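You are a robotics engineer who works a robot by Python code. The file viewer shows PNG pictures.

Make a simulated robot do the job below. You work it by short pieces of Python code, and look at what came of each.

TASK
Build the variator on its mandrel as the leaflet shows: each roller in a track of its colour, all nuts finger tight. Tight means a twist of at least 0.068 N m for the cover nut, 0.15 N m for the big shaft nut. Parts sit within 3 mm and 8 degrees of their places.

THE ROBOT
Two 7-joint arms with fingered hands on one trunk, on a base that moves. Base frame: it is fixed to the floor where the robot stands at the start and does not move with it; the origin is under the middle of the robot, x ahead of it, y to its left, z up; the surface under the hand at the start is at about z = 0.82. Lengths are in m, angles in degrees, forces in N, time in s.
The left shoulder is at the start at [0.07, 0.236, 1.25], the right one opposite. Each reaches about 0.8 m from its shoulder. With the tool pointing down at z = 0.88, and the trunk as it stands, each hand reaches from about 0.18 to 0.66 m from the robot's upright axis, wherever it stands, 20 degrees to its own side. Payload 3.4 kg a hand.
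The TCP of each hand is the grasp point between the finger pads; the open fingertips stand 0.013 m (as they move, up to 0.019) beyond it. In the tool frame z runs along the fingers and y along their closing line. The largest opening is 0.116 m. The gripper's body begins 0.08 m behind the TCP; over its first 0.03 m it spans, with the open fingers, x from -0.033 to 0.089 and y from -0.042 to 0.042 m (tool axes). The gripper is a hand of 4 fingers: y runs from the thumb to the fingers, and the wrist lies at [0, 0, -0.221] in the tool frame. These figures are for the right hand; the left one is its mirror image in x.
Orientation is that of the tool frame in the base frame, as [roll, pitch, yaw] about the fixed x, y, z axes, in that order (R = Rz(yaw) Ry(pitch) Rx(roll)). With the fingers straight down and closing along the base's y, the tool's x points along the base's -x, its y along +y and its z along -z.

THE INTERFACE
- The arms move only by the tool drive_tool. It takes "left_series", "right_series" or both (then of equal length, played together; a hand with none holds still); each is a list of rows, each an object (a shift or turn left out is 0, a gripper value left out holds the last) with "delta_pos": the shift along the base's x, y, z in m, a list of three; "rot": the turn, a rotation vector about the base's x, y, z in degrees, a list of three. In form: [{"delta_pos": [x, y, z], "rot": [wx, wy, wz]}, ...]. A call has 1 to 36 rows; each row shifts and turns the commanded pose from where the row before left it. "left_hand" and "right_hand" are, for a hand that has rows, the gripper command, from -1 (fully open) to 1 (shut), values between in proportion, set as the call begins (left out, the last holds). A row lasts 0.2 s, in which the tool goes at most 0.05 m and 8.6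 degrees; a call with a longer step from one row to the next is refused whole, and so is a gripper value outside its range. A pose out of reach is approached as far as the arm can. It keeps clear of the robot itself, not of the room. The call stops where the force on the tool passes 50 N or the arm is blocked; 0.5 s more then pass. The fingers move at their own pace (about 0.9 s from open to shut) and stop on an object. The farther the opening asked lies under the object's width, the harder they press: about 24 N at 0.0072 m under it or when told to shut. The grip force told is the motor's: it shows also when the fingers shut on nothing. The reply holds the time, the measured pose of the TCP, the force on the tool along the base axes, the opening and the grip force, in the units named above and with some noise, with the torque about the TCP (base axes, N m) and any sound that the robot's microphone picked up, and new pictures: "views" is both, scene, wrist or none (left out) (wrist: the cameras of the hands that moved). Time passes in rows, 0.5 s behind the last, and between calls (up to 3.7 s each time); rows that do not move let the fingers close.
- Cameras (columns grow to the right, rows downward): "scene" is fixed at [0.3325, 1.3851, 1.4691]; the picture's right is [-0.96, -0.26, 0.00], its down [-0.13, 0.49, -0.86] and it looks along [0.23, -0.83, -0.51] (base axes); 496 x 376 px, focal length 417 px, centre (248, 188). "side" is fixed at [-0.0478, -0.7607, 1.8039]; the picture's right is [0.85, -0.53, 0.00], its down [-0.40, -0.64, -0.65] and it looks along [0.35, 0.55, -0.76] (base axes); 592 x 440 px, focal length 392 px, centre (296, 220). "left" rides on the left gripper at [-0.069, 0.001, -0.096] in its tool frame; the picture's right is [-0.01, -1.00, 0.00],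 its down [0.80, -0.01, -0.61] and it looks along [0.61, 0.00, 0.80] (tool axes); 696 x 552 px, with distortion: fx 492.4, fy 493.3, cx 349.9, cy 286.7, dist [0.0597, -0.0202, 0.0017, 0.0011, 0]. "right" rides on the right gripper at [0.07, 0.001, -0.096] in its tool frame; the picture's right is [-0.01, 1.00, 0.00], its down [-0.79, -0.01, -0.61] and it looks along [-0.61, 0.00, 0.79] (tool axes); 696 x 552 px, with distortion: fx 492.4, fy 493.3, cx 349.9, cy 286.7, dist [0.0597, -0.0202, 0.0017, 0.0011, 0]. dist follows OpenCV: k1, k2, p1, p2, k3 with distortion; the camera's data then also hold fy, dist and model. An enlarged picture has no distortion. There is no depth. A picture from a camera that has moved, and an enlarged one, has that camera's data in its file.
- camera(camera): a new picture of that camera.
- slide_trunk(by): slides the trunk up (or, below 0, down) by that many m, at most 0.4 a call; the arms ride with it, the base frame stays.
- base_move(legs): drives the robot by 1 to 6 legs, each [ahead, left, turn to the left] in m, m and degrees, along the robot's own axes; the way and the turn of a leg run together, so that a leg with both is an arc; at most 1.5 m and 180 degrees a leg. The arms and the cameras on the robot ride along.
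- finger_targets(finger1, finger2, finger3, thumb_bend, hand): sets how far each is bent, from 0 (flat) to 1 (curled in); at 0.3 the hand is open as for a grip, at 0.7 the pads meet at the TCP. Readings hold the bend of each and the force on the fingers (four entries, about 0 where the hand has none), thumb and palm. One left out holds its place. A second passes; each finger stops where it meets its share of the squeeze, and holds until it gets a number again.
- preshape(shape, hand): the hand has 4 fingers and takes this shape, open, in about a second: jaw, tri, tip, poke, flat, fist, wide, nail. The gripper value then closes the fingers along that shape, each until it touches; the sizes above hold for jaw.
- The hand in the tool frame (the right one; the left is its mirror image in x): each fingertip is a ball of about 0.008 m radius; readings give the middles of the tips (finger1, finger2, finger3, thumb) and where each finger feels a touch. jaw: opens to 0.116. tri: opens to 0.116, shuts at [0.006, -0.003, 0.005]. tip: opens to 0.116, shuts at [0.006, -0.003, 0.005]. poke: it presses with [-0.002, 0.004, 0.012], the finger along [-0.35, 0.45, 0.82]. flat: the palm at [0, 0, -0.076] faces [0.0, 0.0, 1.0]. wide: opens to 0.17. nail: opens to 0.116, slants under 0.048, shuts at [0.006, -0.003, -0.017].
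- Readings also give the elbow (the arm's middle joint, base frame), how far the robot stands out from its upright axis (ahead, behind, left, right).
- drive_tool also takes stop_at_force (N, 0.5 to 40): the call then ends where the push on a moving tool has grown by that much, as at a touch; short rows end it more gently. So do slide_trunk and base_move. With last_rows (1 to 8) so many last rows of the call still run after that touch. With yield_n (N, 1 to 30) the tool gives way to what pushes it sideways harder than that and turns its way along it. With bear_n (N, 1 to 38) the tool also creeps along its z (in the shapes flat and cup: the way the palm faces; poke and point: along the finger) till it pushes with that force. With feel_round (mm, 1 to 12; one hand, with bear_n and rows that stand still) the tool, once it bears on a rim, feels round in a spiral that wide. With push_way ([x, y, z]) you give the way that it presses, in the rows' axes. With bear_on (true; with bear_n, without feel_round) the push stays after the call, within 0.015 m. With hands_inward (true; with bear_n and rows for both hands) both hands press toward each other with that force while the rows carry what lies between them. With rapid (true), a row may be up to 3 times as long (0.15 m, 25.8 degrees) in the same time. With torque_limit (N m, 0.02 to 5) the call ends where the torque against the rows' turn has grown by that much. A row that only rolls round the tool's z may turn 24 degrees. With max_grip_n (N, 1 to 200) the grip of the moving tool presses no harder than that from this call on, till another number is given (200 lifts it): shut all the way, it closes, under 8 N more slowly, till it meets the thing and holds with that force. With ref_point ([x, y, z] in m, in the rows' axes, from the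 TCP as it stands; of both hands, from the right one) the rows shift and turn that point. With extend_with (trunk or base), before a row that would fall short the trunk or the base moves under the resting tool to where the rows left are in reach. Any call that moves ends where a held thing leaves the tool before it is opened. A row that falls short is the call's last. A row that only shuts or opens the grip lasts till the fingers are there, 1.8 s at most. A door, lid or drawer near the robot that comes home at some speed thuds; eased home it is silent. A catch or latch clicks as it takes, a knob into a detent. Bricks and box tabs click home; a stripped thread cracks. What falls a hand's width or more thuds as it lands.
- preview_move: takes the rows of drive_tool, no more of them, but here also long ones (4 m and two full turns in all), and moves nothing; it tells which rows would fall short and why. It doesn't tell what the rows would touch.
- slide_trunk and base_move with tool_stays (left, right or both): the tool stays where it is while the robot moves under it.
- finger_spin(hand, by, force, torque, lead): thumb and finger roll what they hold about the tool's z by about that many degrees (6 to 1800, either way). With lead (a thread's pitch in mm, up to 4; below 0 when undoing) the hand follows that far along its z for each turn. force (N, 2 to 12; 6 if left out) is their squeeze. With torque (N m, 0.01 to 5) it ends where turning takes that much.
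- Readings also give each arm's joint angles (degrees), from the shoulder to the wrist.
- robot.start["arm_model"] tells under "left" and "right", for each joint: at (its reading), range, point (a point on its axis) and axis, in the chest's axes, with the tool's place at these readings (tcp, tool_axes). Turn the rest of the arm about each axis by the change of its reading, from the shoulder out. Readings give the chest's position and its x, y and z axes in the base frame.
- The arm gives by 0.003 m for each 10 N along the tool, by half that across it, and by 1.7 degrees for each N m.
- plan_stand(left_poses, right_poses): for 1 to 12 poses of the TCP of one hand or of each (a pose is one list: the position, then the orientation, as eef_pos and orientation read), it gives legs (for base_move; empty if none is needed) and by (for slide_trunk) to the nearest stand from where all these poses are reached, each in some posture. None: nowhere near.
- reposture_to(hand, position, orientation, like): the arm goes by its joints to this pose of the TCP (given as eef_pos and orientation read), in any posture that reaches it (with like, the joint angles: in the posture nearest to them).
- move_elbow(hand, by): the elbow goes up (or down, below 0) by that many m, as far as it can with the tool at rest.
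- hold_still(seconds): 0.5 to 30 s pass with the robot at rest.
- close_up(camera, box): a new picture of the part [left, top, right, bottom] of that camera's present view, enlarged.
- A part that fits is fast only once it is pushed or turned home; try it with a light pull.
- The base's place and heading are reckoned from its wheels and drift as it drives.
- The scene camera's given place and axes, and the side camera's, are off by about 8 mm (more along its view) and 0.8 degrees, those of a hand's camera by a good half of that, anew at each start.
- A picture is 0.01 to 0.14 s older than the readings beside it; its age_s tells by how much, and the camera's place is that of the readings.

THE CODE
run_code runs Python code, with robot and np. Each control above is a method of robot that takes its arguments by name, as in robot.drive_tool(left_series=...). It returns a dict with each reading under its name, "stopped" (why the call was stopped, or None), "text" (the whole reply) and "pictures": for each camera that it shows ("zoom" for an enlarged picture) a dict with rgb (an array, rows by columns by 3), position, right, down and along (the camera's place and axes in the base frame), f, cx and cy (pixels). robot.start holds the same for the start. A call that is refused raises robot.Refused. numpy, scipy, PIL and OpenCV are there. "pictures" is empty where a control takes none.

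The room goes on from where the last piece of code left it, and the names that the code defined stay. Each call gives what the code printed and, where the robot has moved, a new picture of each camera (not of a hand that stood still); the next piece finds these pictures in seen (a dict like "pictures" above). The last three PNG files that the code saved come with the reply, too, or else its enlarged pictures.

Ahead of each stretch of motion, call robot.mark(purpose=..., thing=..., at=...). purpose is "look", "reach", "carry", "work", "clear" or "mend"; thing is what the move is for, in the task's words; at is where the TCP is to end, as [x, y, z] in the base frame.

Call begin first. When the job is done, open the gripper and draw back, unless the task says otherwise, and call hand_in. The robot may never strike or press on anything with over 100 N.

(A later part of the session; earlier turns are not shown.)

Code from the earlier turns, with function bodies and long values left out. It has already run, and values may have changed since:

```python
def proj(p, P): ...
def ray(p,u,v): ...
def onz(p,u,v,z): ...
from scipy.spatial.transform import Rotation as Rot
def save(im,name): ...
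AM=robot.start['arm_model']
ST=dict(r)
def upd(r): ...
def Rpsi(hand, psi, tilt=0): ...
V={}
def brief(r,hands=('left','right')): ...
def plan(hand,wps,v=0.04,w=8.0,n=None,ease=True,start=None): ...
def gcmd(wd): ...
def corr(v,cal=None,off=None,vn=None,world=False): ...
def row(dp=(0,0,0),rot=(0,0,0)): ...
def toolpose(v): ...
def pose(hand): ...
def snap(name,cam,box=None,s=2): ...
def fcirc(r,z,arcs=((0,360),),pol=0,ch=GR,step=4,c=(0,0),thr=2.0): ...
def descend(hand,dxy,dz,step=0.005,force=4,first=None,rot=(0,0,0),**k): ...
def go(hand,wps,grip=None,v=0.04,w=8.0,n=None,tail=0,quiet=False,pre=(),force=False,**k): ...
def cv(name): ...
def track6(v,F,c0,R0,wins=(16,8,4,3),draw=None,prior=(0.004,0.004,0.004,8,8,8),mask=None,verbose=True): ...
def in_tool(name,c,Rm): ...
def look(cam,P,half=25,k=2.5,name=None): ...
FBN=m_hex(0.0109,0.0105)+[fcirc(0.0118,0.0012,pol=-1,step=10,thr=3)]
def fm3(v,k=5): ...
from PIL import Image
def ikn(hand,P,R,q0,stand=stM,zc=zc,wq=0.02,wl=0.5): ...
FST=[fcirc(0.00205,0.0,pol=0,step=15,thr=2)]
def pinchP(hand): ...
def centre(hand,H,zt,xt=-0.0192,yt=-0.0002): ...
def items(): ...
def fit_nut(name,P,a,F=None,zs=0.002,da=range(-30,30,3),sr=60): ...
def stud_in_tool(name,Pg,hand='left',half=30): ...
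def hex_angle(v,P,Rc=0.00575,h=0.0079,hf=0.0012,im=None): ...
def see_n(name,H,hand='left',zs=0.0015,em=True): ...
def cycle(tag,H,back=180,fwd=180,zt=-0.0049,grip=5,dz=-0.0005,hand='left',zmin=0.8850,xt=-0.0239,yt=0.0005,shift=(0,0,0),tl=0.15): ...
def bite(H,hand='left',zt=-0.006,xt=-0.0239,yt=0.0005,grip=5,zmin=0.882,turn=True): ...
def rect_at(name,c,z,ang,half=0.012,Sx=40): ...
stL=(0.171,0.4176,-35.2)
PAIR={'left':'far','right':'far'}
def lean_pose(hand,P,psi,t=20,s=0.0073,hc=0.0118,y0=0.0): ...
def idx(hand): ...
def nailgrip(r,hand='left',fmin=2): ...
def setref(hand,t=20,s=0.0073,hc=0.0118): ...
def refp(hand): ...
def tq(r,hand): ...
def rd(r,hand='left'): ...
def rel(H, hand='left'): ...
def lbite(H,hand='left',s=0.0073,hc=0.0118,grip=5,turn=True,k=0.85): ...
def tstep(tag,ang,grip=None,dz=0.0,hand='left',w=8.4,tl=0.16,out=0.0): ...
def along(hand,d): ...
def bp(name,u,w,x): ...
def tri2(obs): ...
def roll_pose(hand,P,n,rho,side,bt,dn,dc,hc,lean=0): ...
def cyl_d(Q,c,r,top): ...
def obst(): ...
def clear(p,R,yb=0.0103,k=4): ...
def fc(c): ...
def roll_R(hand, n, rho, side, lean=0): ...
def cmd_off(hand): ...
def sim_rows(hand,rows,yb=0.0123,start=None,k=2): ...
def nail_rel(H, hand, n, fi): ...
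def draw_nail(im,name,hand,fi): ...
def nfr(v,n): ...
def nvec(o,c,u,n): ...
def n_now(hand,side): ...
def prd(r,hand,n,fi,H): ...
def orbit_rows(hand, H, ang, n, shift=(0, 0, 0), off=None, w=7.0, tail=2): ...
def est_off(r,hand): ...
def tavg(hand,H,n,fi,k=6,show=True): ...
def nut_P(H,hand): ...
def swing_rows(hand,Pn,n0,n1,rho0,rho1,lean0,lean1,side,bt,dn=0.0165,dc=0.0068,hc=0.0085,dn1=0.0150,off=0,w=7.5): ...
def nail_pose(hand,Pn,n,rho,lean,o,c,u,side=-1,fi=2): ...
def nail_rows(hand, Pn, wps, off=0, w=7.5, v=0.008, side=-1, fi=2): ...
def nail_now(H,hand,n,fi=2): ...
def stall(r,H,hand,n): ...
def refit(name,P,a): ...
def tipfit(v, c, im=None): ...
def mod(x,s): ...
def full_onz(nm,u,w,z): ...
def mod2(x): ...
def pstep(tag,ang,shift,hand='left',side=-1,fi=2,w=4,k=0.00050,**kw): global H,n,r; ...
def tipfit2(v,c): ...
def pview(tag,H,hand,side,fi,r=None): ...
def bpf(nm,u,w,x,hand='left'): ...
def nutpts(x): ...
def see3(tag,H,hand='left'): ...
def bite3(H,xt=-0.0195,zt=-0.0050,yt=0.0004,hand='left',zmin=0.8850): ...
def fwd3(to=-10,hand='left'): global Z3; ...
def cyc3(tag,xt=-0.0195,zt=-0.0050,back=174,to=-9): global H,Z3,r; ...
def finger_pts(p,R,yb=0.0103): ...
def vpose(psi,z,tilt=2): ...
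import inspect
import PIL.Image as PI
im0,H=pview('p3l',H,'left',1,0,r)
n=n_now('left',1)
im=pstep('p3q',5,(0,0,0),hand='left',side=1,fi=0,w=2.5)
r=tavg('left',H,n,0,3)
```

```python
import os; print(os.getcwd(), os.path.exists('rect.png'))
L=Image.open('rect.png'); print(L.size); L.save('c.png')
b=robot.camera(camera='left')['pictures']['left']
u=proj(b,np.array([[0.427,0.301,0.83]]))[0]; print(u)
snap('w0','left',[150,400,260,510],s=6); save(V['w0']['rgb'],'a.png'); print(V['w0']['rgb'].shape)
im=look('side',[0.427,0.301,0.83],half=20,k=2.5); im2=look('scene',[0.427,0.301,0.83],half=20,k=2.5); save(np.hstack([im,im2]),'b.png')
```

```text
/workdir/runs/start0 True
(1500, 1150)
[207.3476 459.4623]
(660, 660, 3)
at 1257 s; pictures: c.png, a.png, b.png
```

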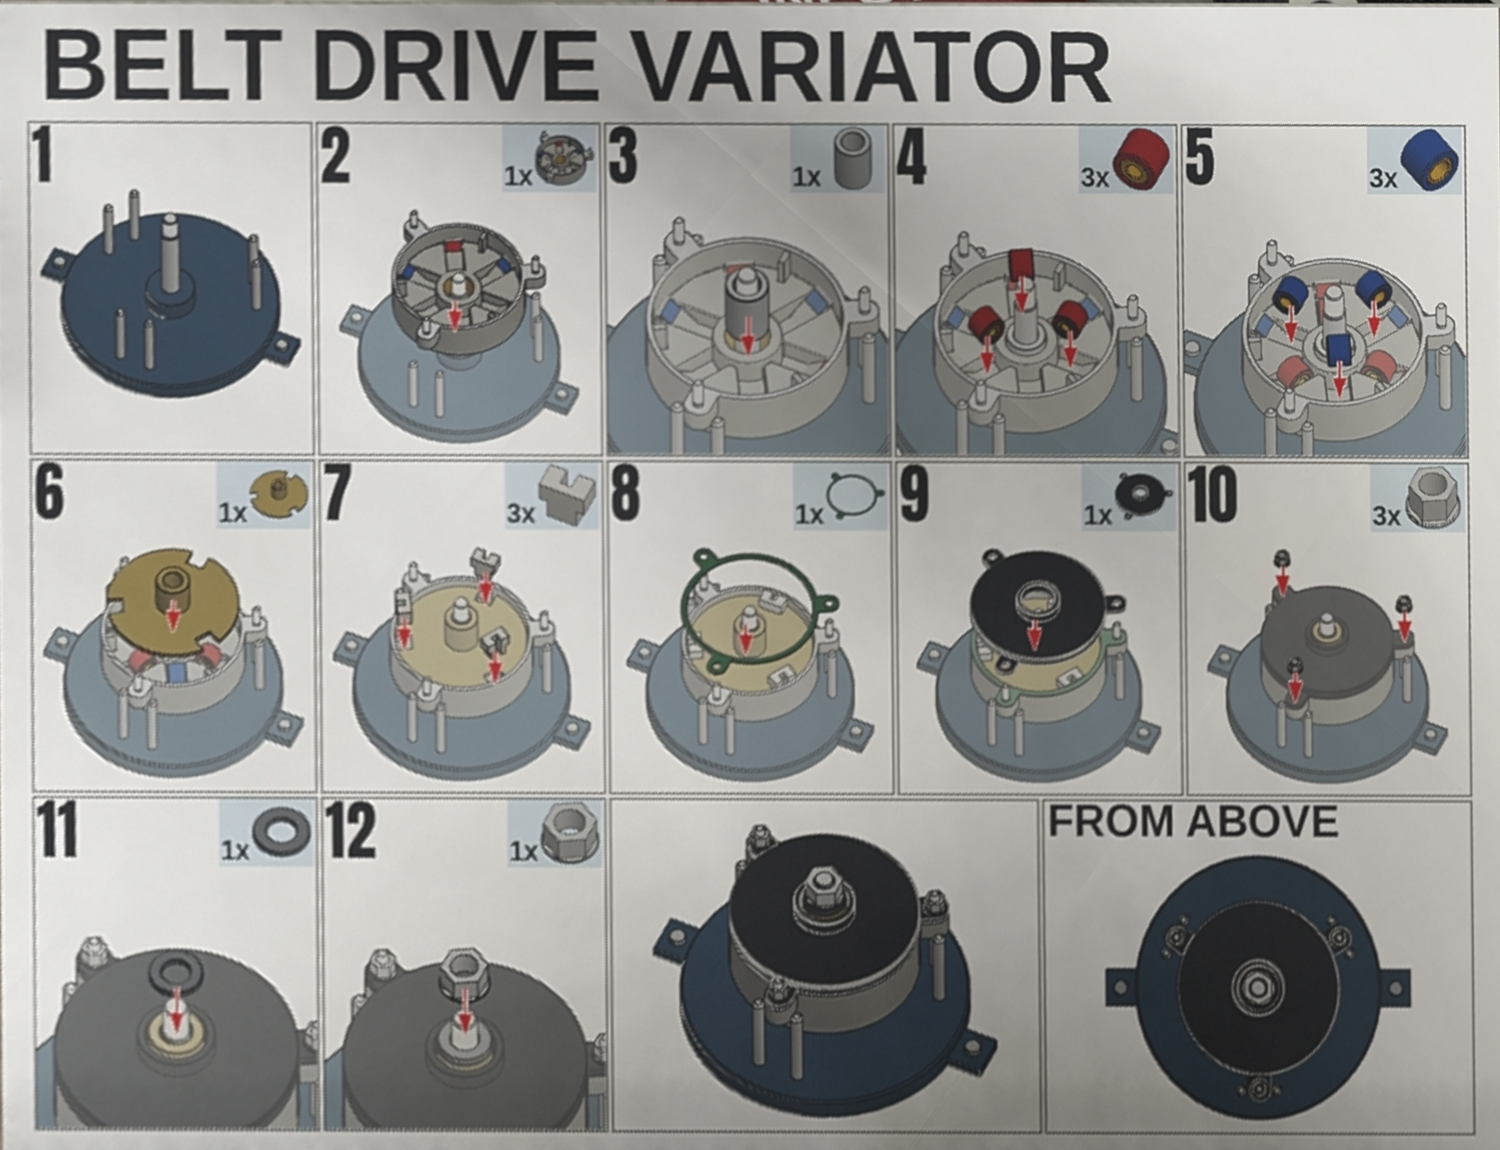

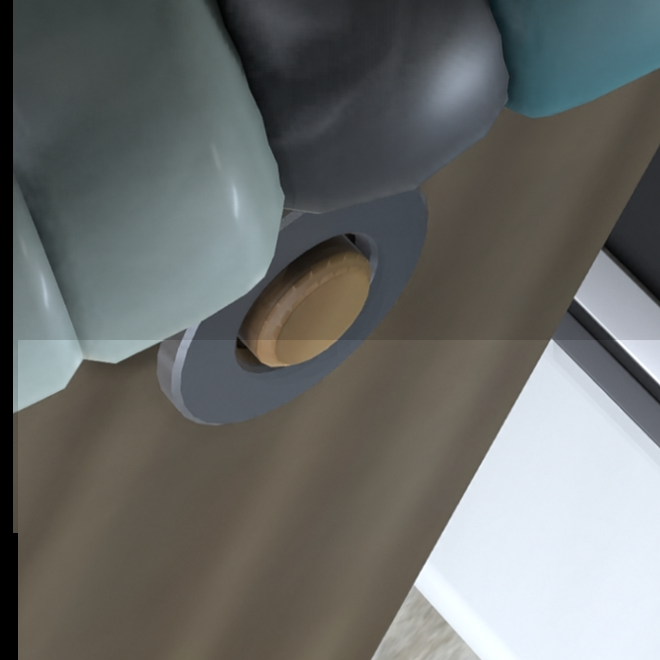

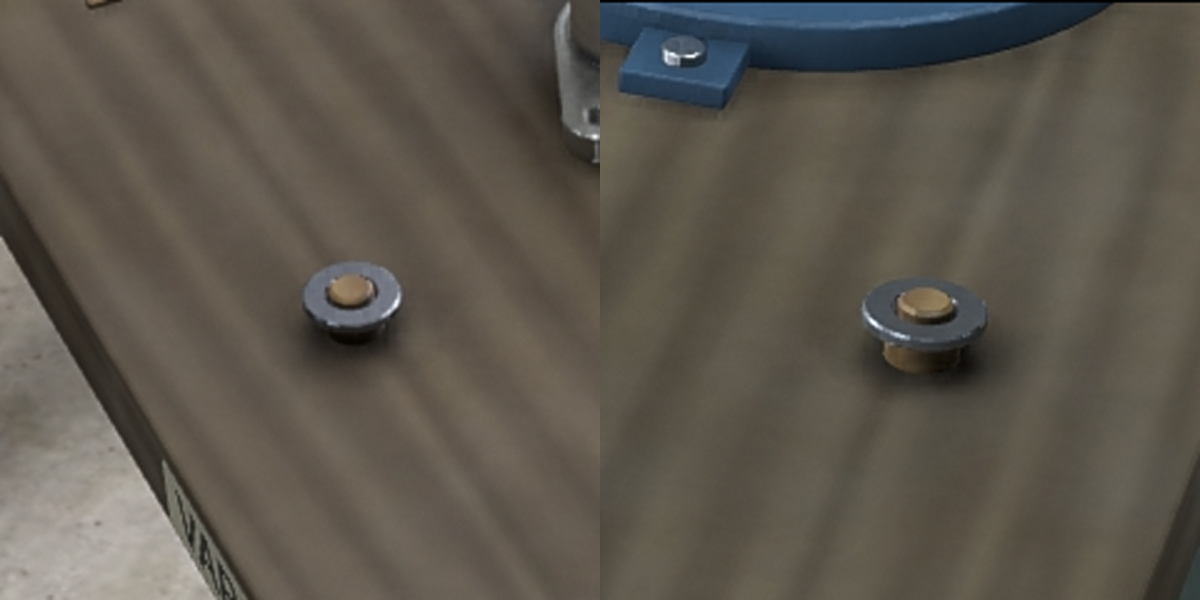

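```python
def tri(obs):
    A=np.zeros((3,3)); B=np.zeros(3)
    for nm,u,w,wt in obs:
        v=cv(nm); d=ray(v,u,w); d=d/np.linalg.norm(d); M=(np.eye(3)-np.outer(d,d))*wt; A+=M; B+=M@np.array(v['position'])
    P=np.linalg.solve(A,B)
    for nm,u,w,wt in obs: v=cv(nm); print(nm,(proj(v,P)[0]-[u,w]).round(1),'dist',np.linalg.norm(P-v['position']).round(3),'f',round(v['f']))
    return P
Pp=tri([('w0',322,310,4),('scene_t',130,120.4,1),('side_t',139.6,115.6,1)]); print(Pp)
for nm,a,b in [('scene_t',(105.2,125),(155,125)),('side_t',(121.2,119),(160.8,119))]:
    print(nm,np.linalg.norm(onz(cv(nm),*a,Pp[2]-0.002)-onz(cv(nm),*b,Pp[2]-0.002)))
print('peg base', [np.linalg.norm(onz(cv('scene_t'),113.2,143,0.8205)-onz(cv('scene_t'),144.4,143,0.8205))])
for z in (0.828,0.830,0.832,0.834): print(z,onz(cv('w0'),322,310,z).round(4),onz(cv('scene_t'),130,120.4,z).round(4),onz(cv('side_t'),139.6,115.6,z).round(4))
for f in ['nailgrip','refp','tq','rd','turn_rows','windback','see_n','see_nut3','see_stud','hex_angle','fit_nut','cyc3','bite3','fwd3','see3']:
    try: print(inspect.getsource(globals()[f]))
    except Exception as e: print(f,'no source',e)
```

```text
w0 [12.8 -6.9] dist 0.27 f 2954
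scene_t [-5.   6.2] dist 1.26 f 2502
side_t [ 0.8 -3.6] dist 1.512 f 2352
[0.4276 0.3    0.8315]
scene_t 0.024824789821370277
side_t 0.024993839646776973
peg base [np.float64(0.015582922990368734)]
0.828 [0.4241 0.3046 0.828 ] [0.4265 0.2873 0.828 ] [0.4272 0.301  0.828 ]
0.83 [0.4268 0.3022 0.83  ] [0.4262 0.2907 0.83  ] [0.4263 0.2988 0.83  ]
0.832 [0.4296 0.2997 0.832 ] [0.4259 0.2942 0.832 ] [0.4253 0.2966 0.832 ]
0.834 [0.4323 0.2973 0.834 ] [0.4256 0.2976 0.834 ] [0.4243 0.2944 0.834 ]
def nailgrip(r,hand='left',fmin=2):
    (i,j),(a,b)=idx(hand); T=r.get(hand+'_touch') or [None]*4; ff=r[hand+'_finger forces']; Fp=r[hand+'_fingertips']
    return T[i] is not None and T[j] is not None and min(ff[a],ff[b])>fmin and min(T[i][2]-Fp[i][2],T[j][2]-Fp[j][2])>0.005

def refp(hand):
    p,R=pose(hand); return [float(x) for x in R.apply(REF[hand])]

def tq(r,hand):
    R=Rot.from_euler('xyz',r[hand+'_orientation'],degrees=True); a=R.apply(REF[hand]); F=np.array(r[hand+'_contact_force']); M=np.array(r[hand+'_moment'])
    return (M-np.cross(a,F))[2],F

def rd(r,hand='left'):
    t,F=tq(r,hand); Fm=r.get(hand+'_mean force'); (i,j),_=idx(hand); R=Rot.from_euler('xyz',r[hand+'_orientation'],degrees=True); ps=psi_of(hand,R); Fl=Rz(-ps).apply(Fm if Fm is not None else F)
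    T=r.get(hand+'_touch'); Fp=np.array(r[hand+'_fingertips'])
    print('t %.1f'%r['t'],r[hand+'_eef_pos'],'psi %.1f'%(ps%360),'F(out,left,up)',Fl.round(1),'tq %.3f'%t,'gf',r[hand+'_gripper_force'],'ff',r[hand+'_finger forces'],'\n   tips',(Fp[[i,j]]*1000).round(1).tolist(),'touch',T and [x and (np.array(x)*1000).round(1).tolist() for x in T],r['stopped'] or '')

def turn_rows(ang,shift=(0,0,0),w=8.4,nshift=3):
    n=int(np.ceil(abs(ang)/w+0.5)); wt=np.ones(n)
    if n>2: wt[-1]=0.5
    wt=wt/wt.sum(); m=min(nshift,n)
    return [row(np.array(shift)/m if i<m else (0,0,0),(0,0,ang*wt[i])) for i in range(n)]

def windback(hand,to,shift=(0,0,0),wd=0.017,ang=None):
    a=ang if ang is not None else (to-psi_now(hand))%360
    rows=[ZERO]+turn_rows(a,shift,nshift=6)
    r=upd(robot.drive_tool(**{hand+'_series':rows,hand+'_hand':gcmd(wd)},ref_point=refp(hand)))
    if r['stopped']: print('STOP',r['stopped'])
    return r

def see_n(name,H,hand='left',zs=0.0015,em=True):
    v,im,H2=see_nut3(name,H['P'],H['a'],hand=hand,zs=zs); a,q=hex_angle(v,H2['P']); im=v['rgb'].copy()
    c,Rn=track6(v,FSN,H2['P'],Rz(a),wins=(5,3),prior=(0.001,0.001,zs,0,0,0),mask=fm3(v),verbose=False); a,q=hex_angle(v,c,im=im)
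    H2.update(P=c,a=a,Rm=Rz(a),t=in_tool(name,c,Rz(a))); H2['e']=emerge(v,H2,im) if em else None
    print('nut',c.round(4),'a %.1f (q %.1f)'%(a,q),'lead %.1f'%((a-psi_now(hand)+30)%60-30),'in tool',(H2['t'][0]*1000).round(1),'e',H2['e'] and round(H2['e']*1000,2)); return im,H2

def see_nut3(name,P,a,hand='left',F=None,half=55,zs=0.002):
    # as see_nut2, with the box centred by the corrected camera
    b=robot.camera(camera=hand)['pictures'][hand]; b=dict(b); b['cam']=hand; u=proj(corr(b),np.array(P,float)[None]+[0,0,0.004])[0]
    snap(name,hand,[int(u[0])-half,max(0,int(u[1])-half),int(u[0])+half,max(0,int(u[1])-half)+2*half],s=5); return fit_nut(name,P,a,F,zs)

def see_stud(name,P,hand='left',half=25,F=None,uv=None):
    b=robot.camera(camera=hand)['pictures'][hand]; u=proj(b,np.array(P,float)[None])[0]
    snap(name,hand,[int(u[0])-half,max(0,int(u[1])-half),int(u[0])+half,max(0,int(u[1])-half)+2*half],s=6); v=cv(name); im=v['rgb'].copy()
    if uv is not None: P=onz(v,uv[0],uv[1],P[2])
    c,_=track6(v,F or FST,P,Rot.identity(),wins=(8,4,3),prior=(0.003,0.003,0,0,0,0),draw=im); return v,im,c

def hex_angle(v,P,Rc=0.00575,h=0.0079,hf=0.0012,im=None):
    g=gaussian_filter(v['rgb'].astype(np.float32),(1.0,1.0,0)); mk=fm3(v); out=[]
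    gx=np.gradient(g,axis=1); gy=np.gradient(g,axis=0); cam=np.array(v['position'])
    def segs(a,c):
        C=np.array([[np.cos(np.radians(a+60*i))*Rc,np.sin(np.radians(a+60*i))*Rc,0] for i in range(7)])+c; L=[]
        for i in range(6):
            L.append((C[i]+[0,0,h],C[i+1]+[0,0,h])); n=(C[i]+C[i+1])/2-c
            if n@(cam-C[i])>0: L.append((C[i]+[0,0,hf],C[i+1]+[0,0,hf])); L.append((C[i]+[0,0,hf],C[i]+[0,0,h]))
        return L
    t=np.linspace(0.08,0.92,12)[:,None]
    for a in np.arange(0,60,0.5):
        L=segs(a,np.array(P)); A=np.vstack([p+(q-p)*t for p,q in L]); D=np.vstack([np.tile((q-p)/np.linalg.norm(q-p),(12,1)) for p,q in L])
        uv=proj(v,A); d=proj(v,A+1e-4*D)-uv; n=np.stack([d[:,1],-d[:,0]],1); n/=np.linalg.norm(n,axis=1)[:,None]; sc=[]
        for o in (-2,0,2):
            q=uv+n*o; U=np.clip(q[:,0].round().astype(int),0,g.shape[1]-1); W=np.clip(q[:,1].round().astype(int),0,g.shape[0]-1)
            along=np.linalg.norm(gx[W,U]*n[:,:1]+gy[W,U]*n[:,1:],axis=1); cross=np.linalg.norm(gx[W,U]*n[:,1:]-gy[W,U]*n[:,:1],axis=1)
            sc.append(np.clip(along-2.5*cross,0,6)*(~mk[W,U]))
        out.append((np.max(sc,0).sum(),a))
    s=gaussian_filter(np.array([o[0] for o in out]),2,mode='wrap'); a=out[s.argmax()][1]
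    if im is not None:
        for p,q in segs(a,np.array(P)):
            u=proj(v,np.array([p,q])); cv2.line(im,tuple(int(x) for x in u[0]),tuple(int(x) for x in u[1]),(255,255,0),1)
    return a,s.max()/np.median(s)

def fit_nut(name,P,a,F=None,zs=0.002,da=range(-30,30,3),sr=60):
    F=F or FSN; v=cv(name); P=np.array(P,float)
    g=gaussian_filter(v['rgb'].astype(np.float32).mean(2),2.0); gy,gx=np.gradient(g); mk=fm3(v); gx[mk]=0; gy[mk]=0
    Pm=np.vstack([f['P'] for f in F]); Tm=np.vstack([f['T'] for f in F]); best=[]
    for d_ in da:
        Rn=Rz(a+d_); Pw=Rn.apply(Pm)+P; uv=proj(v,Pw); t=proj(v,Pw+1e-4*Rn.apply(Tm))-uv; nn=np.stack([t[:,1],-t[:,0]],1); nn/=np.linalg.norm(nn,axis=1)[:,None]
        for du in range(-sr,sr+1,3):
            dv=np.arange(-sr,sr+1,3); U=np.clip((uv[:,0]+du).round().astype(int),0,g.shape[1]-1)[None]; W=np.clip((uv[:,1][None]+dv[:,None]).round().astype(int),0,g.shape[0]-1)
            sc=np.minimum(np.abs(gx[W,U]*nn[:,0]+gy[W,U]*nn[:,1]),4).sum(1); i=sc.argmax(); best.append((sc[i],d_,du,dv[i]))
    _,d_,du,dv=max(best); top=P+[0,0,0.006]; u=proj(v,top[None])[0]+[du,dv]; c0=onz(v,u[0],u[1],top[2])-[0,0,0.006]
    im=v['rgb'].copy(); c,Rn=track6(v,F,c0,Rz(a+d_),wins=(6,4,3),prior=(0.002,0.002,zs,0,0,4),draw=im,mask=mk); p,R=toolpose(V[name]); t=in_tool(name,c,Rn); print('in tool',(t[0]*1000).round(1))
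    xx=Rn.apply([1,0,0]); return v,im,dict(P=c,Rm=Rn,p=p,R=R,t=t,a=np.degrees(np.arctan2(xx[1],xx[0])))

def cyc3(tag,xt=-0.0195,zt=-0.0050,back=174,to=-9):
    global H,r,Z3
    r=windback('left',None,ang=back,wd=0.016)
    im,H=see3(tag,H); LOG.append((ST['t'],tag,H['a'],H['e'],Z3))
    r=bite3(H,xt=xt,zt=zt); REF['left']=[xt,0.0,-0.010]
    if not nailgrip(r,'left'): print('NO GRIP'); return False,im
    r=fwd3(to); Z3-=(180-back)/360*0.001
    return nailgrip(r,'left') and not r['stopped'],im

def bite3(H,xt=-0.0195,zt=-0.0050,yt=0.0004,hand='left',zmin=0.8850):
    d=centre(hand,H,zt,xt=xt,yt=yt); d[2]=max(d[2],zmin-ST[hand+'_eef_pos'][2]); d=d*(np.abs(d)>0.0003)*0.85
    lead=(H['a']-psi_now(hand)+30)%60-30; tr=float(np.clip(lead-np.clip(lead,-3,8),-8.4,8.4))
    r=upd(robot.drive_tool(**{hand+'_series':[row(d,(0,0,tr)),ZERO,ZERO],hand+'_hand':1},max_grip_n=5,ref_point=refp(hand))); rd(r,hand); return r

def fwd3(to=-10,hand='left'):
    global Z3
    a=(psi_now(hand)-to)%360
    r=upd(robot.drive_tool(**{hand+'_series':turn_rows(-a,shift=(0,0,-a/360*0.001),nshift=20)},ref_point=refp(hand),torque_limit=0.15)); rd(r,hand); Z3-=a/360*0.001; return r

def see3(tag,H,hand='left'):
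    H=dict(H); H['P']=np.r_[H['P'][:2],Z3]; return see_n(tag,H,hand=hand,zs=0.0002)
at 1257 s; pictures: none, as the robot has not moved
```

```python
W0=np.array([0.4280,0.3005,0.8297]); SHF=np.array([0.4852,0.1030,0.920])
print(ST['chest position'],ST['robot x, y, heading'],ST['trunk travel left (down, up)']); print(np.array(AM['left']['range']).round(0).tolist())
q=ST['left_joint angles']
for psi in (120,150,180,210,240,270):
    R=Rpsi('left',psi,0); out=[]
    for P in (W0,W0+[0,0,0.06],SHF+[0,0,0.01]):
        p=P-R.apply([-0.019,0,0.005]); e,qq=ikn('left',p,R,q,stand=stL,zc=ST['chest position'][2]); out.append('%.1f %s'%(e,qq.round(0).astype(int).tolist()))
    print(psi,*out,sep=' | ')
```

```text
[0.1795, 0.4228, 1.175] [0.171, 0.4175, -35.2] [-0.68, 0.26]
[[-66.0, 170.0], [-23.0, 147.0], [-147.0, 147.0], [2.0, 144.0], [-164.0, 164.0], [-115.0, 115.0], [-172.0, 172.0]]
120 | 0.0 [81, 31, -109, 133, -112, 78, -9] | 0.0 [92, 31, -105, 138, -99, 79, -8] | 0.0 [102, 2, -106, 86, -76, 76, -35]
150 | 0.0 [77, 30, -106, 132, -113, 81, 21] | 0.0 [91, 29, -104, 136, -99, 80, 23] | 0.0 [104, 0, -108, 84, -74, 74, -5]
180 | 0.0 [74, 28, -103, 130, -114, 84, 50] | 0.0 [90, 27, -103, 134, -99, 81, 53] | 0.0 [106, -3, -111, 81, -70, 72, 23]
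210 | 0.0 [70, 28, -99, 128, -115, 87, 78] | 0.0 [88, 26, -101, 132, -99, 82, 82] | 0.0 [108, -6, -114, 77, -65, 70, 50]
240 | 0.0 [67, 28, -95, 126, -116, 89, 105] | 0.0 [87, 27, -100, 130, -99, 83, 110] | 0.0 [112, -9, -119, 74, -58, 67, 76]
270 | 0.0 [62, 29, -91, 125, -118, 92, 131] | 0.0 [85, 28, -98, 129, -100, 85, 137] | 0.0 [116, -12, -126, 73, -49, 63, 101]
at 1257 s; pictures: none, as the robot has not moved
```

```python
p0,R0=pose('left'); F=np.array(r['left_mean force']); pc=p0-0.0005*F
pre=[row(nvec(0.008,-0.003,0.001,n),(0,0,0)),row(nvec(0.009,-0.001,0.002,n),(0,0,0)),row(nvec(0.009,0,0.005,n),(0,0,0))]
pc=pc+np.sum([x['delta_pos'] for x in pre],0)
Rw=Rpsi('left',150,0); hov=W0-Rw.apply([-0.019,0,0.005]); hov[2]=0.875
Rm=Rot.from_rotvec((Rw*R0.inv()).as_rotvec()*0.5)*R0
rows=pre+plan('left',[(pc+nvec(0.012,0,0.02,n),R0),([0.475,0.245,0.925],Rm),(hov,Rw)],start=(pc,R0),v=0.03,w=7.5)
print(len(rows),hov); t=robot.preview_move(left_series=rows)['text']; print(t[:300])
if t.startswith('every row'):
    robot.mark(purpose='reach',thing='washer',at=[float(x) for x in hov.round(3)])
    r=upd(robot.drive_tool(left_series=rows)); brief(r,('left',))
    r=upd(robot.preshape(shape='jaw',hand='left')); brief(r,('left',)); print(r['left_fingertips'])
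    PAIR['left']='near'
    im=look('left',W0,half=55,k=1,name='w1'); save(im,'a.png')
```

```text
13 [0.4115 0.31   0.875 ]
every row is in reach
left fingertips at the last pose, as now bent (base frame): [[0.434, 0.315, 0.892], [0.401, 0.335, 0.892], [0.387, 0.311, 0.893], [0.419, 0.291, 0.893]]
left [0.4093, 0.3116, 0.8754] [-179.8, -1.0, 148.7] psi 148.7 F [-0.6, 0.2, 0.4] M [0.01, 0.0, 0.03] w 0.0129 gf 0.0 q [101.4, 23.2, -115.5, 134.6, -96.4, 67.3, 23.9]
  > left joints allow a turn about the tool's z of: [190.0, -150.0]
left [0.409, 0.3112, 0.8754] [-179.9, -1.1, 148.8] psi 148.8 F [-0.8, -0.2, 0.3] M [-0.03, -0.01, -0.02] w 0.1137 gf 0.2 q [101.4, 23.2, -115.5, 134.5, -96.3, 67.2, 23.7]
[[-0.0199, 0.0635, 0.0048], [0.019, 0.0629, 0.0045], [0.0186, -0.0623, 0.0048], [-0.0192, -0.0642, 0.0055]]
at 1261 s; pictures: scene, right, left, side, a.png
```

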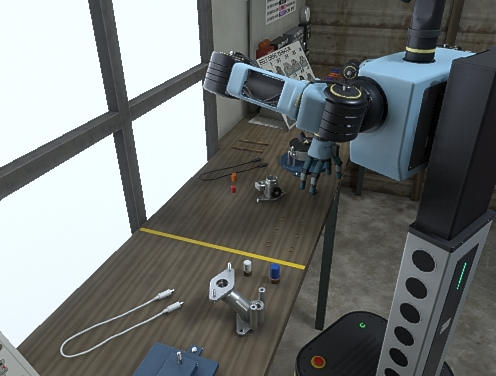

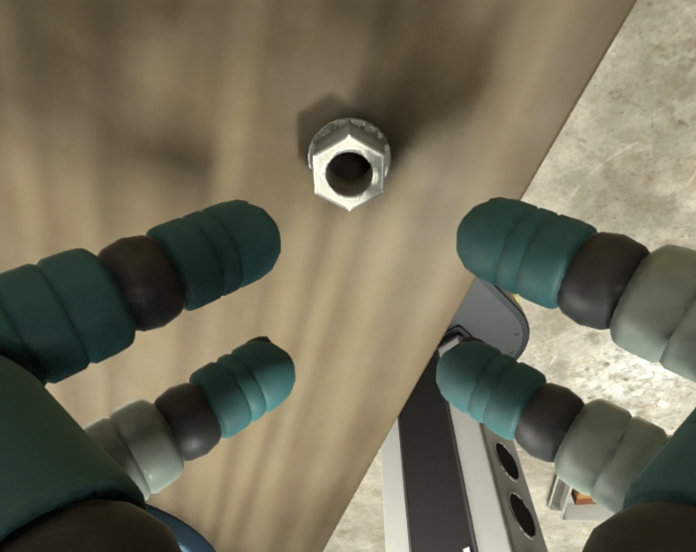

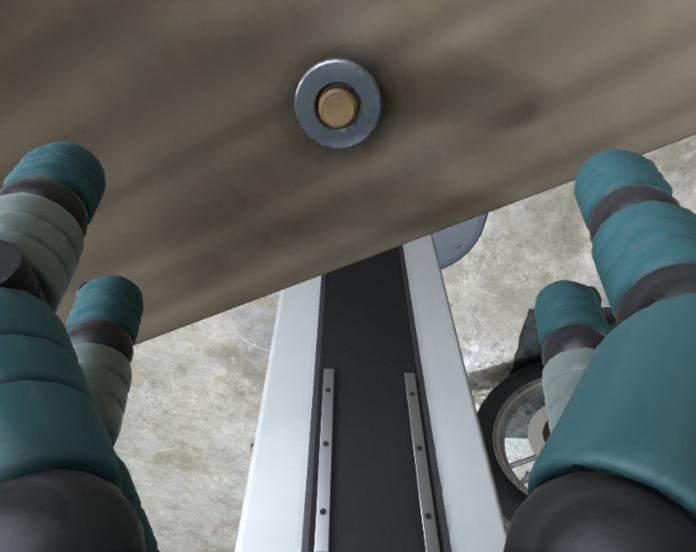

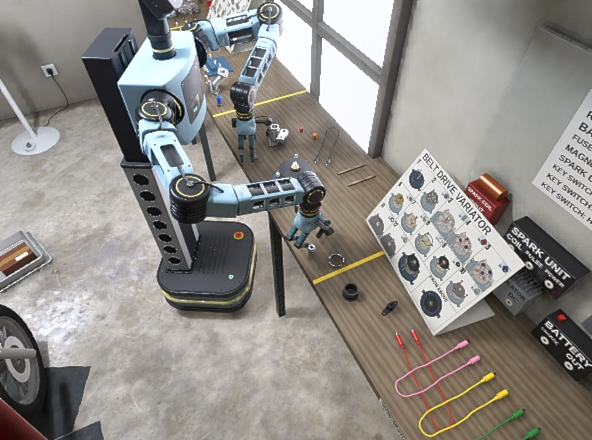

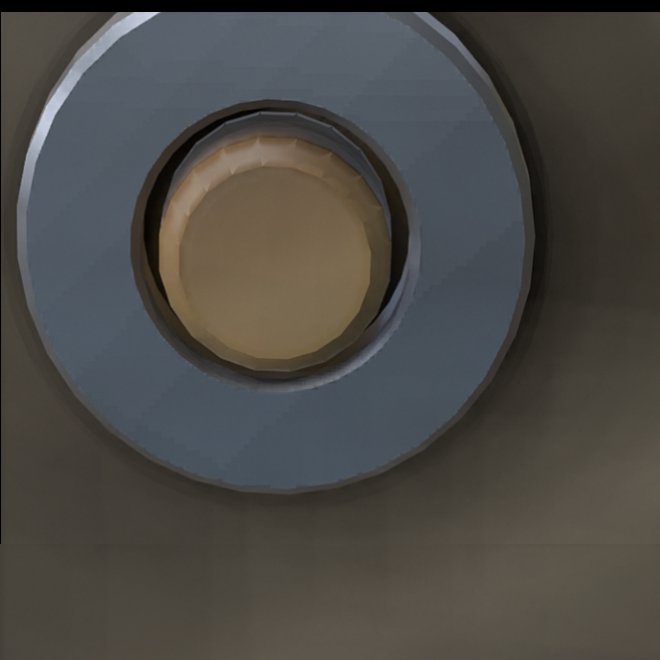

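```python
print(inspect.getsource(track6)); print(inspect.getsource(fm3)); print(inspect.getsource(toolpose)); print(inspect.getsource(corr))
print([(list(f.keys()),f['P'].shape,np.linalg.norm(f['P'][0,:2]).round(4),f['P'][0,2].round(4)) for f in FBN]); print([(np.linalg.norm(f['P'][0,:2]).round(4),f['P'][0,2].round(4)) for f in FST])
snap('w1','left',[283,48,393,158],s=6); save(V['w1']['rgb'],'a.png')
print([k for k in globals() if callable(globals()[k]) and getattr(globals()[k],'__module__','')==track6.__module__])
```

```text
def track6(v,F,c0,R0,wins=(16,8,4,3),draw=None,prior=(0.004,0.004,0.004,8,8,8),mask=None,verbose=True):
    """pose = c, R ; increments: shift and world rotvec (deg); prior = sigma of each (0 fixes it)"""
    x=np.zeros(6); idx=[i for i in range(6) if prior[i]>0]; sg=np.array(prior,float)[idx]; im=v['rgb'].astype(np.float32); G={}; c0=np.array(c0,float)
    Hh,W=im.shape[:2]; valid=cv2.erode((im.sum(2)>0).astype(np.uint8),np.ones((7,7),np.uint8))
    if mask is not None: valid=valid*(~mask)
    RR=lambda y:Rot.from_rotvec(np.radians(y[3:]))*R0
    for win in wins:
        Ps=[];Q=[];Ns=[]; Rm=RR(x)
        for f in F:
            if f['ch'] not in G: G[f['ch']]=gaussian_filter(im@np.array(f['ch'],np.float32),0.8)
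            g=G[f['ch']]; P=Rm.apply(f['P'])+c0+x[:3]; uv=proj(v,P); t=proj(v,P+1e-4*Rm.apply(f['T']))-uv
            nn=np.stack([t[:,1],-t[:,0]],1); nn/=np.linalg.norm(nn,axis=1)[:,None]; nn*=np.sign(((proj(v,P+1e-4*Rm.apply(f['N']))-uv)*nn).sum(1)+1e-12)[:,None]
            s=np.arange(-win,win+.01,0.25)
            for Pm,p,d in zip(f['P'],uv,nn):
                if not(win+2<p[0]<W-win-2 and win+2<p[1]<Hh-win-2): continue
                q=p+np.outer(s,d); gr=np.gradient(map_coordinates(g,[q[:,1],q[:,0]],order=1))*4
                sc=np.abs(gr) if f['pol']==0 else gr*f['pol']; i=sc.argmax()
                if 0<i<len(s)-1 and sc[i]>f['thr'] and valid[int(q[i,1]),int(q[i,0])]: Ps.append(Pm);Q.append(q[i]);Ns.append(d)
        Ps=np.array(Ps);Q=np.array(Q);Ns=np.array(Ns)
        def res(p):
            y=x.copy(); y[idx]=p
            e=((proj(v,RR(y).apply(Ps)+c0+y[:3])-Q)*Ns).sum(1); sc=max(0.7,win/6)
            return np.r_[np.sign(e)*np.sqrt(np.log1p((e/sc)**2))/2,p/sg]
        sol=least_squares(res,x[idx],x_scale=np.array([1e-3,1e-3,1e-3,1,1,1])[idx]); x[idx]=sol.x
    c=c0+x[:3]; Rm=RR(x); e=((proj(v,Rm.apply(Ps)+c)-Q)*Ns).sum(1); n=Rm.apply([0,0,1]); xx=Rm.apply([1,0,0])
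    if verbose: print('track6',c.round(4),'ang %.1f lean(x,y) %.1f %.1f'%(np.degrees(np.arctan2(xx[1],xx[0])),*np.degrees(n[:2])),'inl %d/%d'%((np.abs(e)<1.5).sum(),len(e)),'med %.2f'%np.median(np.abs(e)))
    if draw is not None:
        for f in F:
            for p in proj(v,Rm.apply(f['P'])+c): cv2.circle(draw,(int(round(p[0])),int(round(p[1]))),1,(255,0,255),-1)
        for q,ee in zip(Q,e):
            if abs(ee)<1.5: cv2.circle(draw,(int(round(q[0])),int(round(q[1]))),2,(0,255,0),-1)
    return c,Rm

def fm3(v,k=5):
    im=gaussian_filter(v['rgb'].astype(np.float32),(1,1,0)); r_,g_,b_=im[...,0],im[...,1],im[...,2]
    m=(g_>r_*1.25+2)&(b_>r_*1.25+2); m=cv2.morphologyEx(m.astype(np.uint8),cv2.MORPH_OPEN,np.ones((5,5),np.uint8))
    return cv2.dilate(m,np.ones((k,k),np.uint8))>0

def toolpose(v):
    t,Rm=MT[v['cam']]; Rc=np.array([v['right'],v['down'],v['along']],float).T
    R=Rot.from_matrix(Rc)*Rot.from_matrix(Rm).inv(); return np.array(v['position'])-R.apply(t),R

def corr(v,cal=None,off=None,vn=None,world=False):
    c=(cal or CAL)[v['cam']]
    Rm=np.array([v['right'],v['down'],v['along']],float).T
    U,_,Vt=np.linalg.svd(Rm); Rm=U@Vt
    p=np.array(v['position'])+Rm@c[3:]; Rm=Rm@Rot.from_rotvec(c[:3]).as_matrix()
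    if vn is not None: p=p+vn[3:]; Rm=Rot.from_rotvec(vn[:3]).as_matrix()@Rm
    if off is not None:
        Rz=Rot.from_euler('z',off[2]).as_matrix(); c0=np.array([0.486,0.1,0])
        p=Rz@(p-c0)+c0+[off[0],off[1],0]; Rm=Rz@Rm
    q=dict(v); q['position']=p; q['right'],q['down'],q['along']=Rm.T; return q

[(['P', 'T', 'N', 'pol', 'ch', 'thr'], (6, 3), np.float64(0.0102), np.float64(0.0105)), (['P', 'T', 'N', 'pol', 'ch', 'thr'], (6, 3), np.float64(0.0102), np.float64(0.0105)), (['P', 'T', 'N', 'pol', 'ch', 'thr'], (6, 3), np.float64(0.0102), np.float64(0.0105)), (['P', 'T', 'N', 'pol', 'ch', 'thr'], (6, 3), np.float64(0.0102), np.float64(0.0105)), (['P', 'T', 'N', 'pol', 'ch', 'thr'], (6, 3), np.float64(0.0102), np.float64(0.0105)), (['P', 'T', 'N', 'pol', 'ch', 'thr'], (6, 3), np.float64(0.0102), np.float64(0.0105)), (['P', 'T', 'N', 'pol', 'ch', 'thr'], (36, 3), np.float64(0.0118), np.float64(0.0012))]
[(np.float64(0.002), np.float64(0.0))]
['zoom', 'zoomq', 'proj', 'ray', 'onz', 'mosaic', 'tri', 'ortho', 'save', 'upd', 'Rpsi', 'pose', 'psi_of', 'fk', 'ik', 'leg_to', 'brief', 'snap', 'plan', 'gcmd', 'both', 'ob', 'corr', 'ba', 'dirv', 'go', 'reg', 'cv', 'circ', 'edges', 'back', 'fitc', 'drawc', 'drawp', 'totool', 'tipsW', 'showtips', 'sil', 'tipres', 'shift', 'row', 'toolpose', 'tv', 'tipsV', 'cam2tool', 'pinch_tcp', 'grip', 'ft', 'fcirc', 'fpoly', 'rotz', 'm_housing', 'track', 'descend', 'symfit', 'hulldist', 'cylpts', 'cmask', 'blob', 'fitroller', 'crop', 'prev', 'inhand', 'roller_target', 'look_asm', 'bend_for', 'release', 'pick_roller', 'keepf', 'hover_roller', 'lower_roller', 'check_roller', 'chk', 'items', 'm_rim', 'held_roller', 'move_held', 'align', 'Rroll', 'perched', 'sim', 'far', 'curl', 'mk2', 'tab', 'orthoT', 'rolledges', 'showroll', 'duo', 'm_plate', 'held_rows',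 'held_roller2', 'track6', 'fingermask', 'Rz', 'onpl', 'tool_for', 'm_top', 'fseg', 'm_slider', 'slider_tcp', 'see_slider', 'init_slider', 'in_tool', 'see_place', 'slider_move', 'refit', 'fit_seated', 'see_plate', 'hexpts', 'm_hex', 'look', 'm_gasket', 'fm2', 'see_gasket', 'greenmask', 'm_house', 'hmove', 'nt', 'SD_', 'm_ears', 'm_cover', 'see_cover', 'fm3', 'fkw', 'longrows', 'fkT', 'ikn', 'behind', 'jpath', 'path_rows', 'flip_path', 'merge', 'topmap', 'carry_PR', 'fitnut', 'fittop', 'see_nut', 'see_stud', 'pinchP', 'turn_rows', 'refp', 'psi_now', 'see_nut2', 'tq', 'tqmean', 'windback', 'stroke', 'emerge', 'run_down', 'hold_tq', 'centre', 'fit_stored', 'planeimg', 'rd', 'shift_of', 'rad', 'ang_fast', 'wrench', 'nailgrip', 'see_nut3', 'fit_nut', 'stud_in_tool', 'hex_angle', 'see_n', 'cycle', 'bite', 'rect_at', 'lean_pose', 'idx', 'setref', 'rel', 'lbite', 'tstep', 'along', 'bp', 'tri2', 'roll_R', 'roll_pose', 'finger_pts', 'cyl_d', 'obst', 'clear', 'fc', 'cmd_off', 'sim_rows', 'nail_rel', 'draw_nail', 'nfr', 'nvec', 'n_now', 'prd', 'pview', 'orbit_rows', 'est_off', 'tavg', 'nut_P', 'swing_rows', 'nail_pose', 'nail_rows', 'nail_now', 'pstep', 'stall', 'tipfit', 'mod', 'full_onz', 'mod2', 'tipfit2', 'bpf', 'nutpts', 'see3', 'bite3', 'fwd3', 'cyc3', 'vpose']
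at 1261 s; pictures: a.png
```

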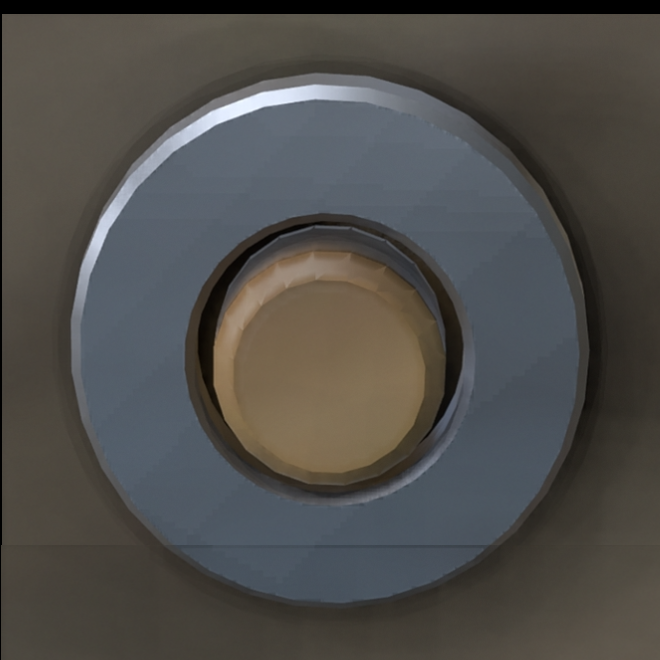

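```python
Pp=tri([('w0',322,310,1),('w1',329,376,1)]); print('peg top',Pp)
v=cv('w1')
for z in (0.830,0.831):
    pts=[onz(v,*p,z) for p in [(79,350),(580,350),(330,100),(330,600),(185,360),(475,360),(330,212),(330,506),(71,340),(589,340)]]
    print(z,'outer top',np.linalg.norm(pts[0]-pts[1]).round(4),np.linalg.norm(pts[2]-pts[3]).round(4),'inner',np.linalg.norm(pts[4]-pts[5]).round(4),'OD',np.linalg.norm(pts[8]-pts[9]).round(4),((pts[0]+pts[1]+pts[2]+pts[3])/4).round(4))
```

```text
w0 [-2.2  1.9] dist 0.269 f 2954
w1 [4.5 1.1] dist 0.151 f 2954
peg top [0.4295 0.3001 0.8319]
0.83 outer top 0.0242 0.024 inner 0.014 OD 0.025 [0.4299 0.3001 0.83  ]
0.831 outer top 0.024 0.0238 inner 0.0139 OD 0.0248 [0.4302 0.2999 0.831 ]
at 1261 s; pictures: none, as the robot has not moved
```

```python
FW=[fcirc(0.0121,0.00125,step=6),fcirc(0.0070,0.00125,step=10)]
v=cv('w1'); im=v['rgb'].copy(); W0,_=track6(v,FW,[0.4299,0.3001,0.8288],Rot.identity(),wins=(6,4,3),prior=(0.002,0.002,0.0003,0,0,0),draw=im)
Rw=Rpsi('left',149,0); p=W0-Rw.apply([-0.0193,0,0.005]); p[2]=0.846
robot.mark(purpose='reach',thing='washer',at=[float(x) for x in np.r_[p[:2],0.834].round(3)])
r=go('left',[(p,Rw)],grip=gcmd(0.037),v=0.01,tail=1,max_grip_n=200); print(r['left_fingertips'])
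def see_w(name,P,prior=(0.003,0.003,0.0003,0,0,0),R0=None,half=70,hand='left',wins=(20,10,5,3)):
    b=dict(robot.camera(camera=hand)['pictures'][hand]); b['cam']=hand; u=proj(corr(b),np.array(P,float)[None])[0]
    snap(name,hand,[int(u[0])-half,max(0,int(u[1])-half),int(u[0])+half,max(0,int(u[1])-half)+2*half],s=4); v=cv(name); im=v['rgb'].copy()
    c,Rm=track6(v,FW,P,R0 or Rot.identity(),wins=wins,prior=prior,draw=im,mask=fm3(v)); p,R=toolpose(V[name]); t=in_tool(name,c,Rm); print('in tool',(t[0]*1000).round(1))
    return im,dict(P=c,Rm=Rm,p=p,R=R,t=t)
im2,HW=see_w('w2',W0); save(im,'b.png'); save(im2,'a.png')
```

```text
track6 [0.4296 0.3003 0.8285] ang 0.0 lean(x,y) 0.0 0.0 inl 81/89 med 0.56
left [0.4138, 0.3114, 0.8464] [180.0, -0.1, 149.2] psi 149.2 F [-0.5, 0.2, -0.6] M [0.01, 0.0, 0.02] w 0.0367 gf 0.0 q [99.7, 21.3, -119.8, 133.0, -101.8, 64.7, 26.1]
  > left joints allow a turn about the tool's z of: [200.0, -150.0]
[[-0.019, 0.0263, 0.0053], [0.019, 0.0258, 0.0058], [0.0194, -0.0257, 0.0055], [-0.0191, -0.0275, 0.0045]]
track6 [0.4303 0.3008 0.8286] ang 0.0 lean(x,y) 0.0 0.0 inl 67/82 med 0.58
in tool [-19.4  -1.4  17.8]
at 1263 s; pictures: scene, left, side, b.png, a.png
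```

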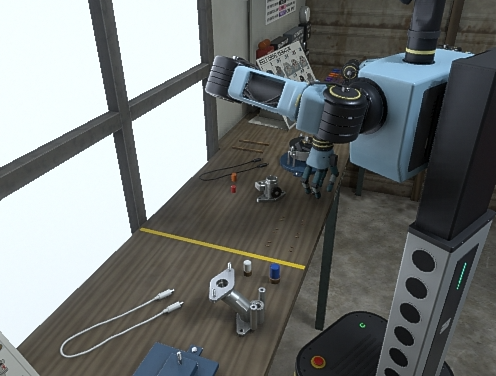

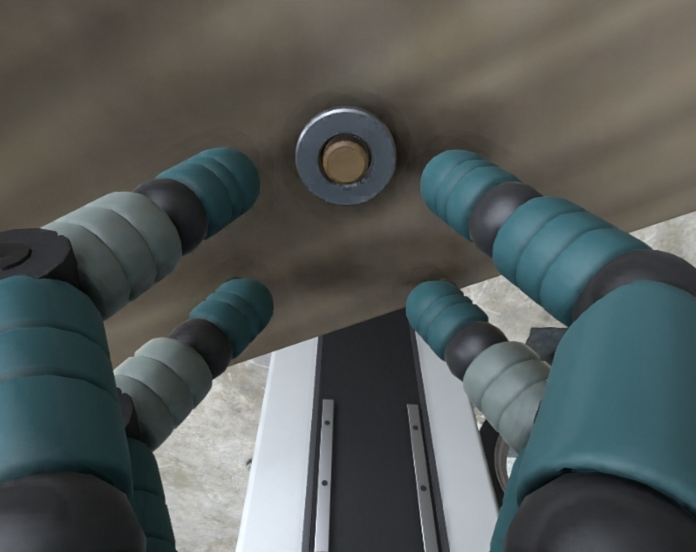

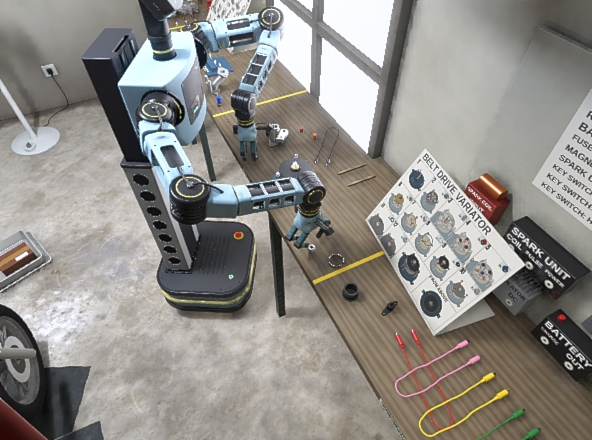

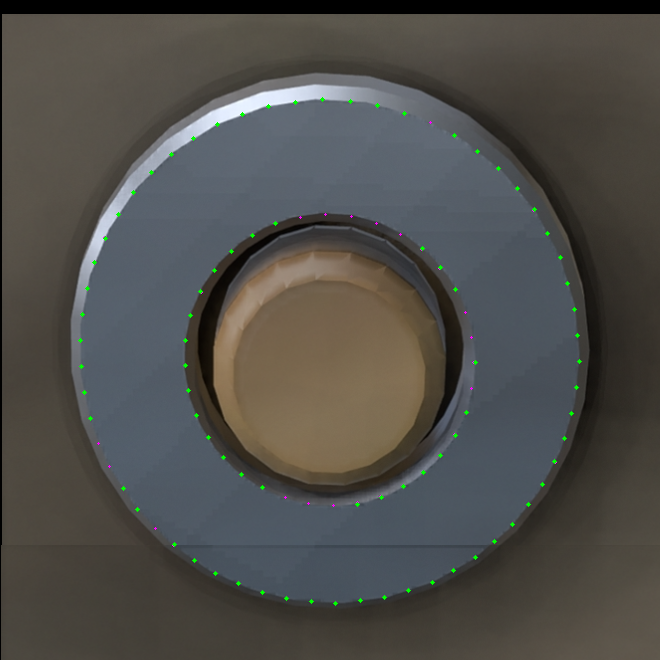

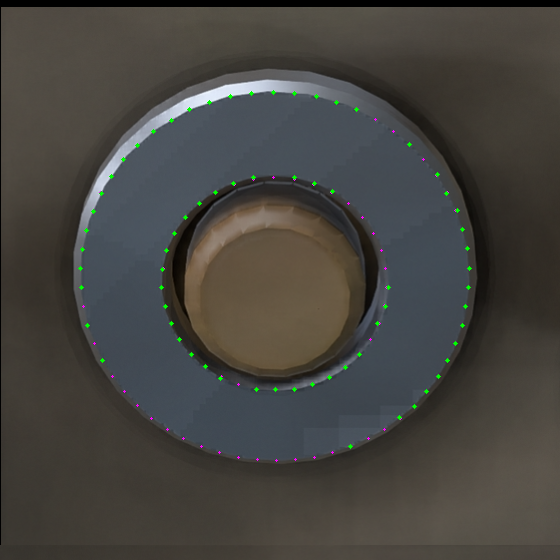

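```python
d=centre('left',HW,0.005,xt=-0.0192,yt=-0.0005); print(d)
r=descend('left',d[:2],d[2]-0.0005,step=0.0045,force=2.5)
im2,HW=see_w('w3',HW['P']); save(im2,'a.png'); print(r['left_fingertips'],r['left_touch'] if 'left_touch' in r else None)
```

```text
[-0.0003 -0.0008 -0.0128]
STOPPED: stopped in row 3 (left hand): the force on the tool changed by as much as was asked; the commanded pose now lies on the row's line, as far along as the tool got
left [0.4123, 0.31, 0.8346] [180.0, 0.0, 149.2] psi 149.2 F [-0.1, -0.2, 1.3] M [-0.02, -0.02, 0.03] w 0.0369 gf 0.1 q [98.1, 20.4, -121.2, 131.8, -104.0, 64.0, 26.7]
  > left_touch: [-, -, -, [-0.019, -0.0286, 0.0132]]
  > left joints allow a turn about the tool's z of: [200.0, -150.0]
  > stopped in row 3 (left hand): the force on the tool changed by as much as was asked; the commanded pose now lies on the row's line, as far along as the tool got
[0.1, 0.1, 0.0, 0.1, 1.0, 0.0]
track6 [0.4295 0.2997 0.8288] ang 0.0 lean(x,y) 0.0 0.0 inl 64/82 med 0.64
in tool [-19.8  -0.6   5.5]
[[-0.0195, 0.0271, 0.0047], [0.019, 0.0271, 0.0048], [0.0188, -0.0274, 0.0051], [-0.0191, -0.0275, 0.0045]] [None, None, None, [-0.019, -0.0286, 0.0132]]
at 1264 s; pictures: scene, left, side, a.png
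```

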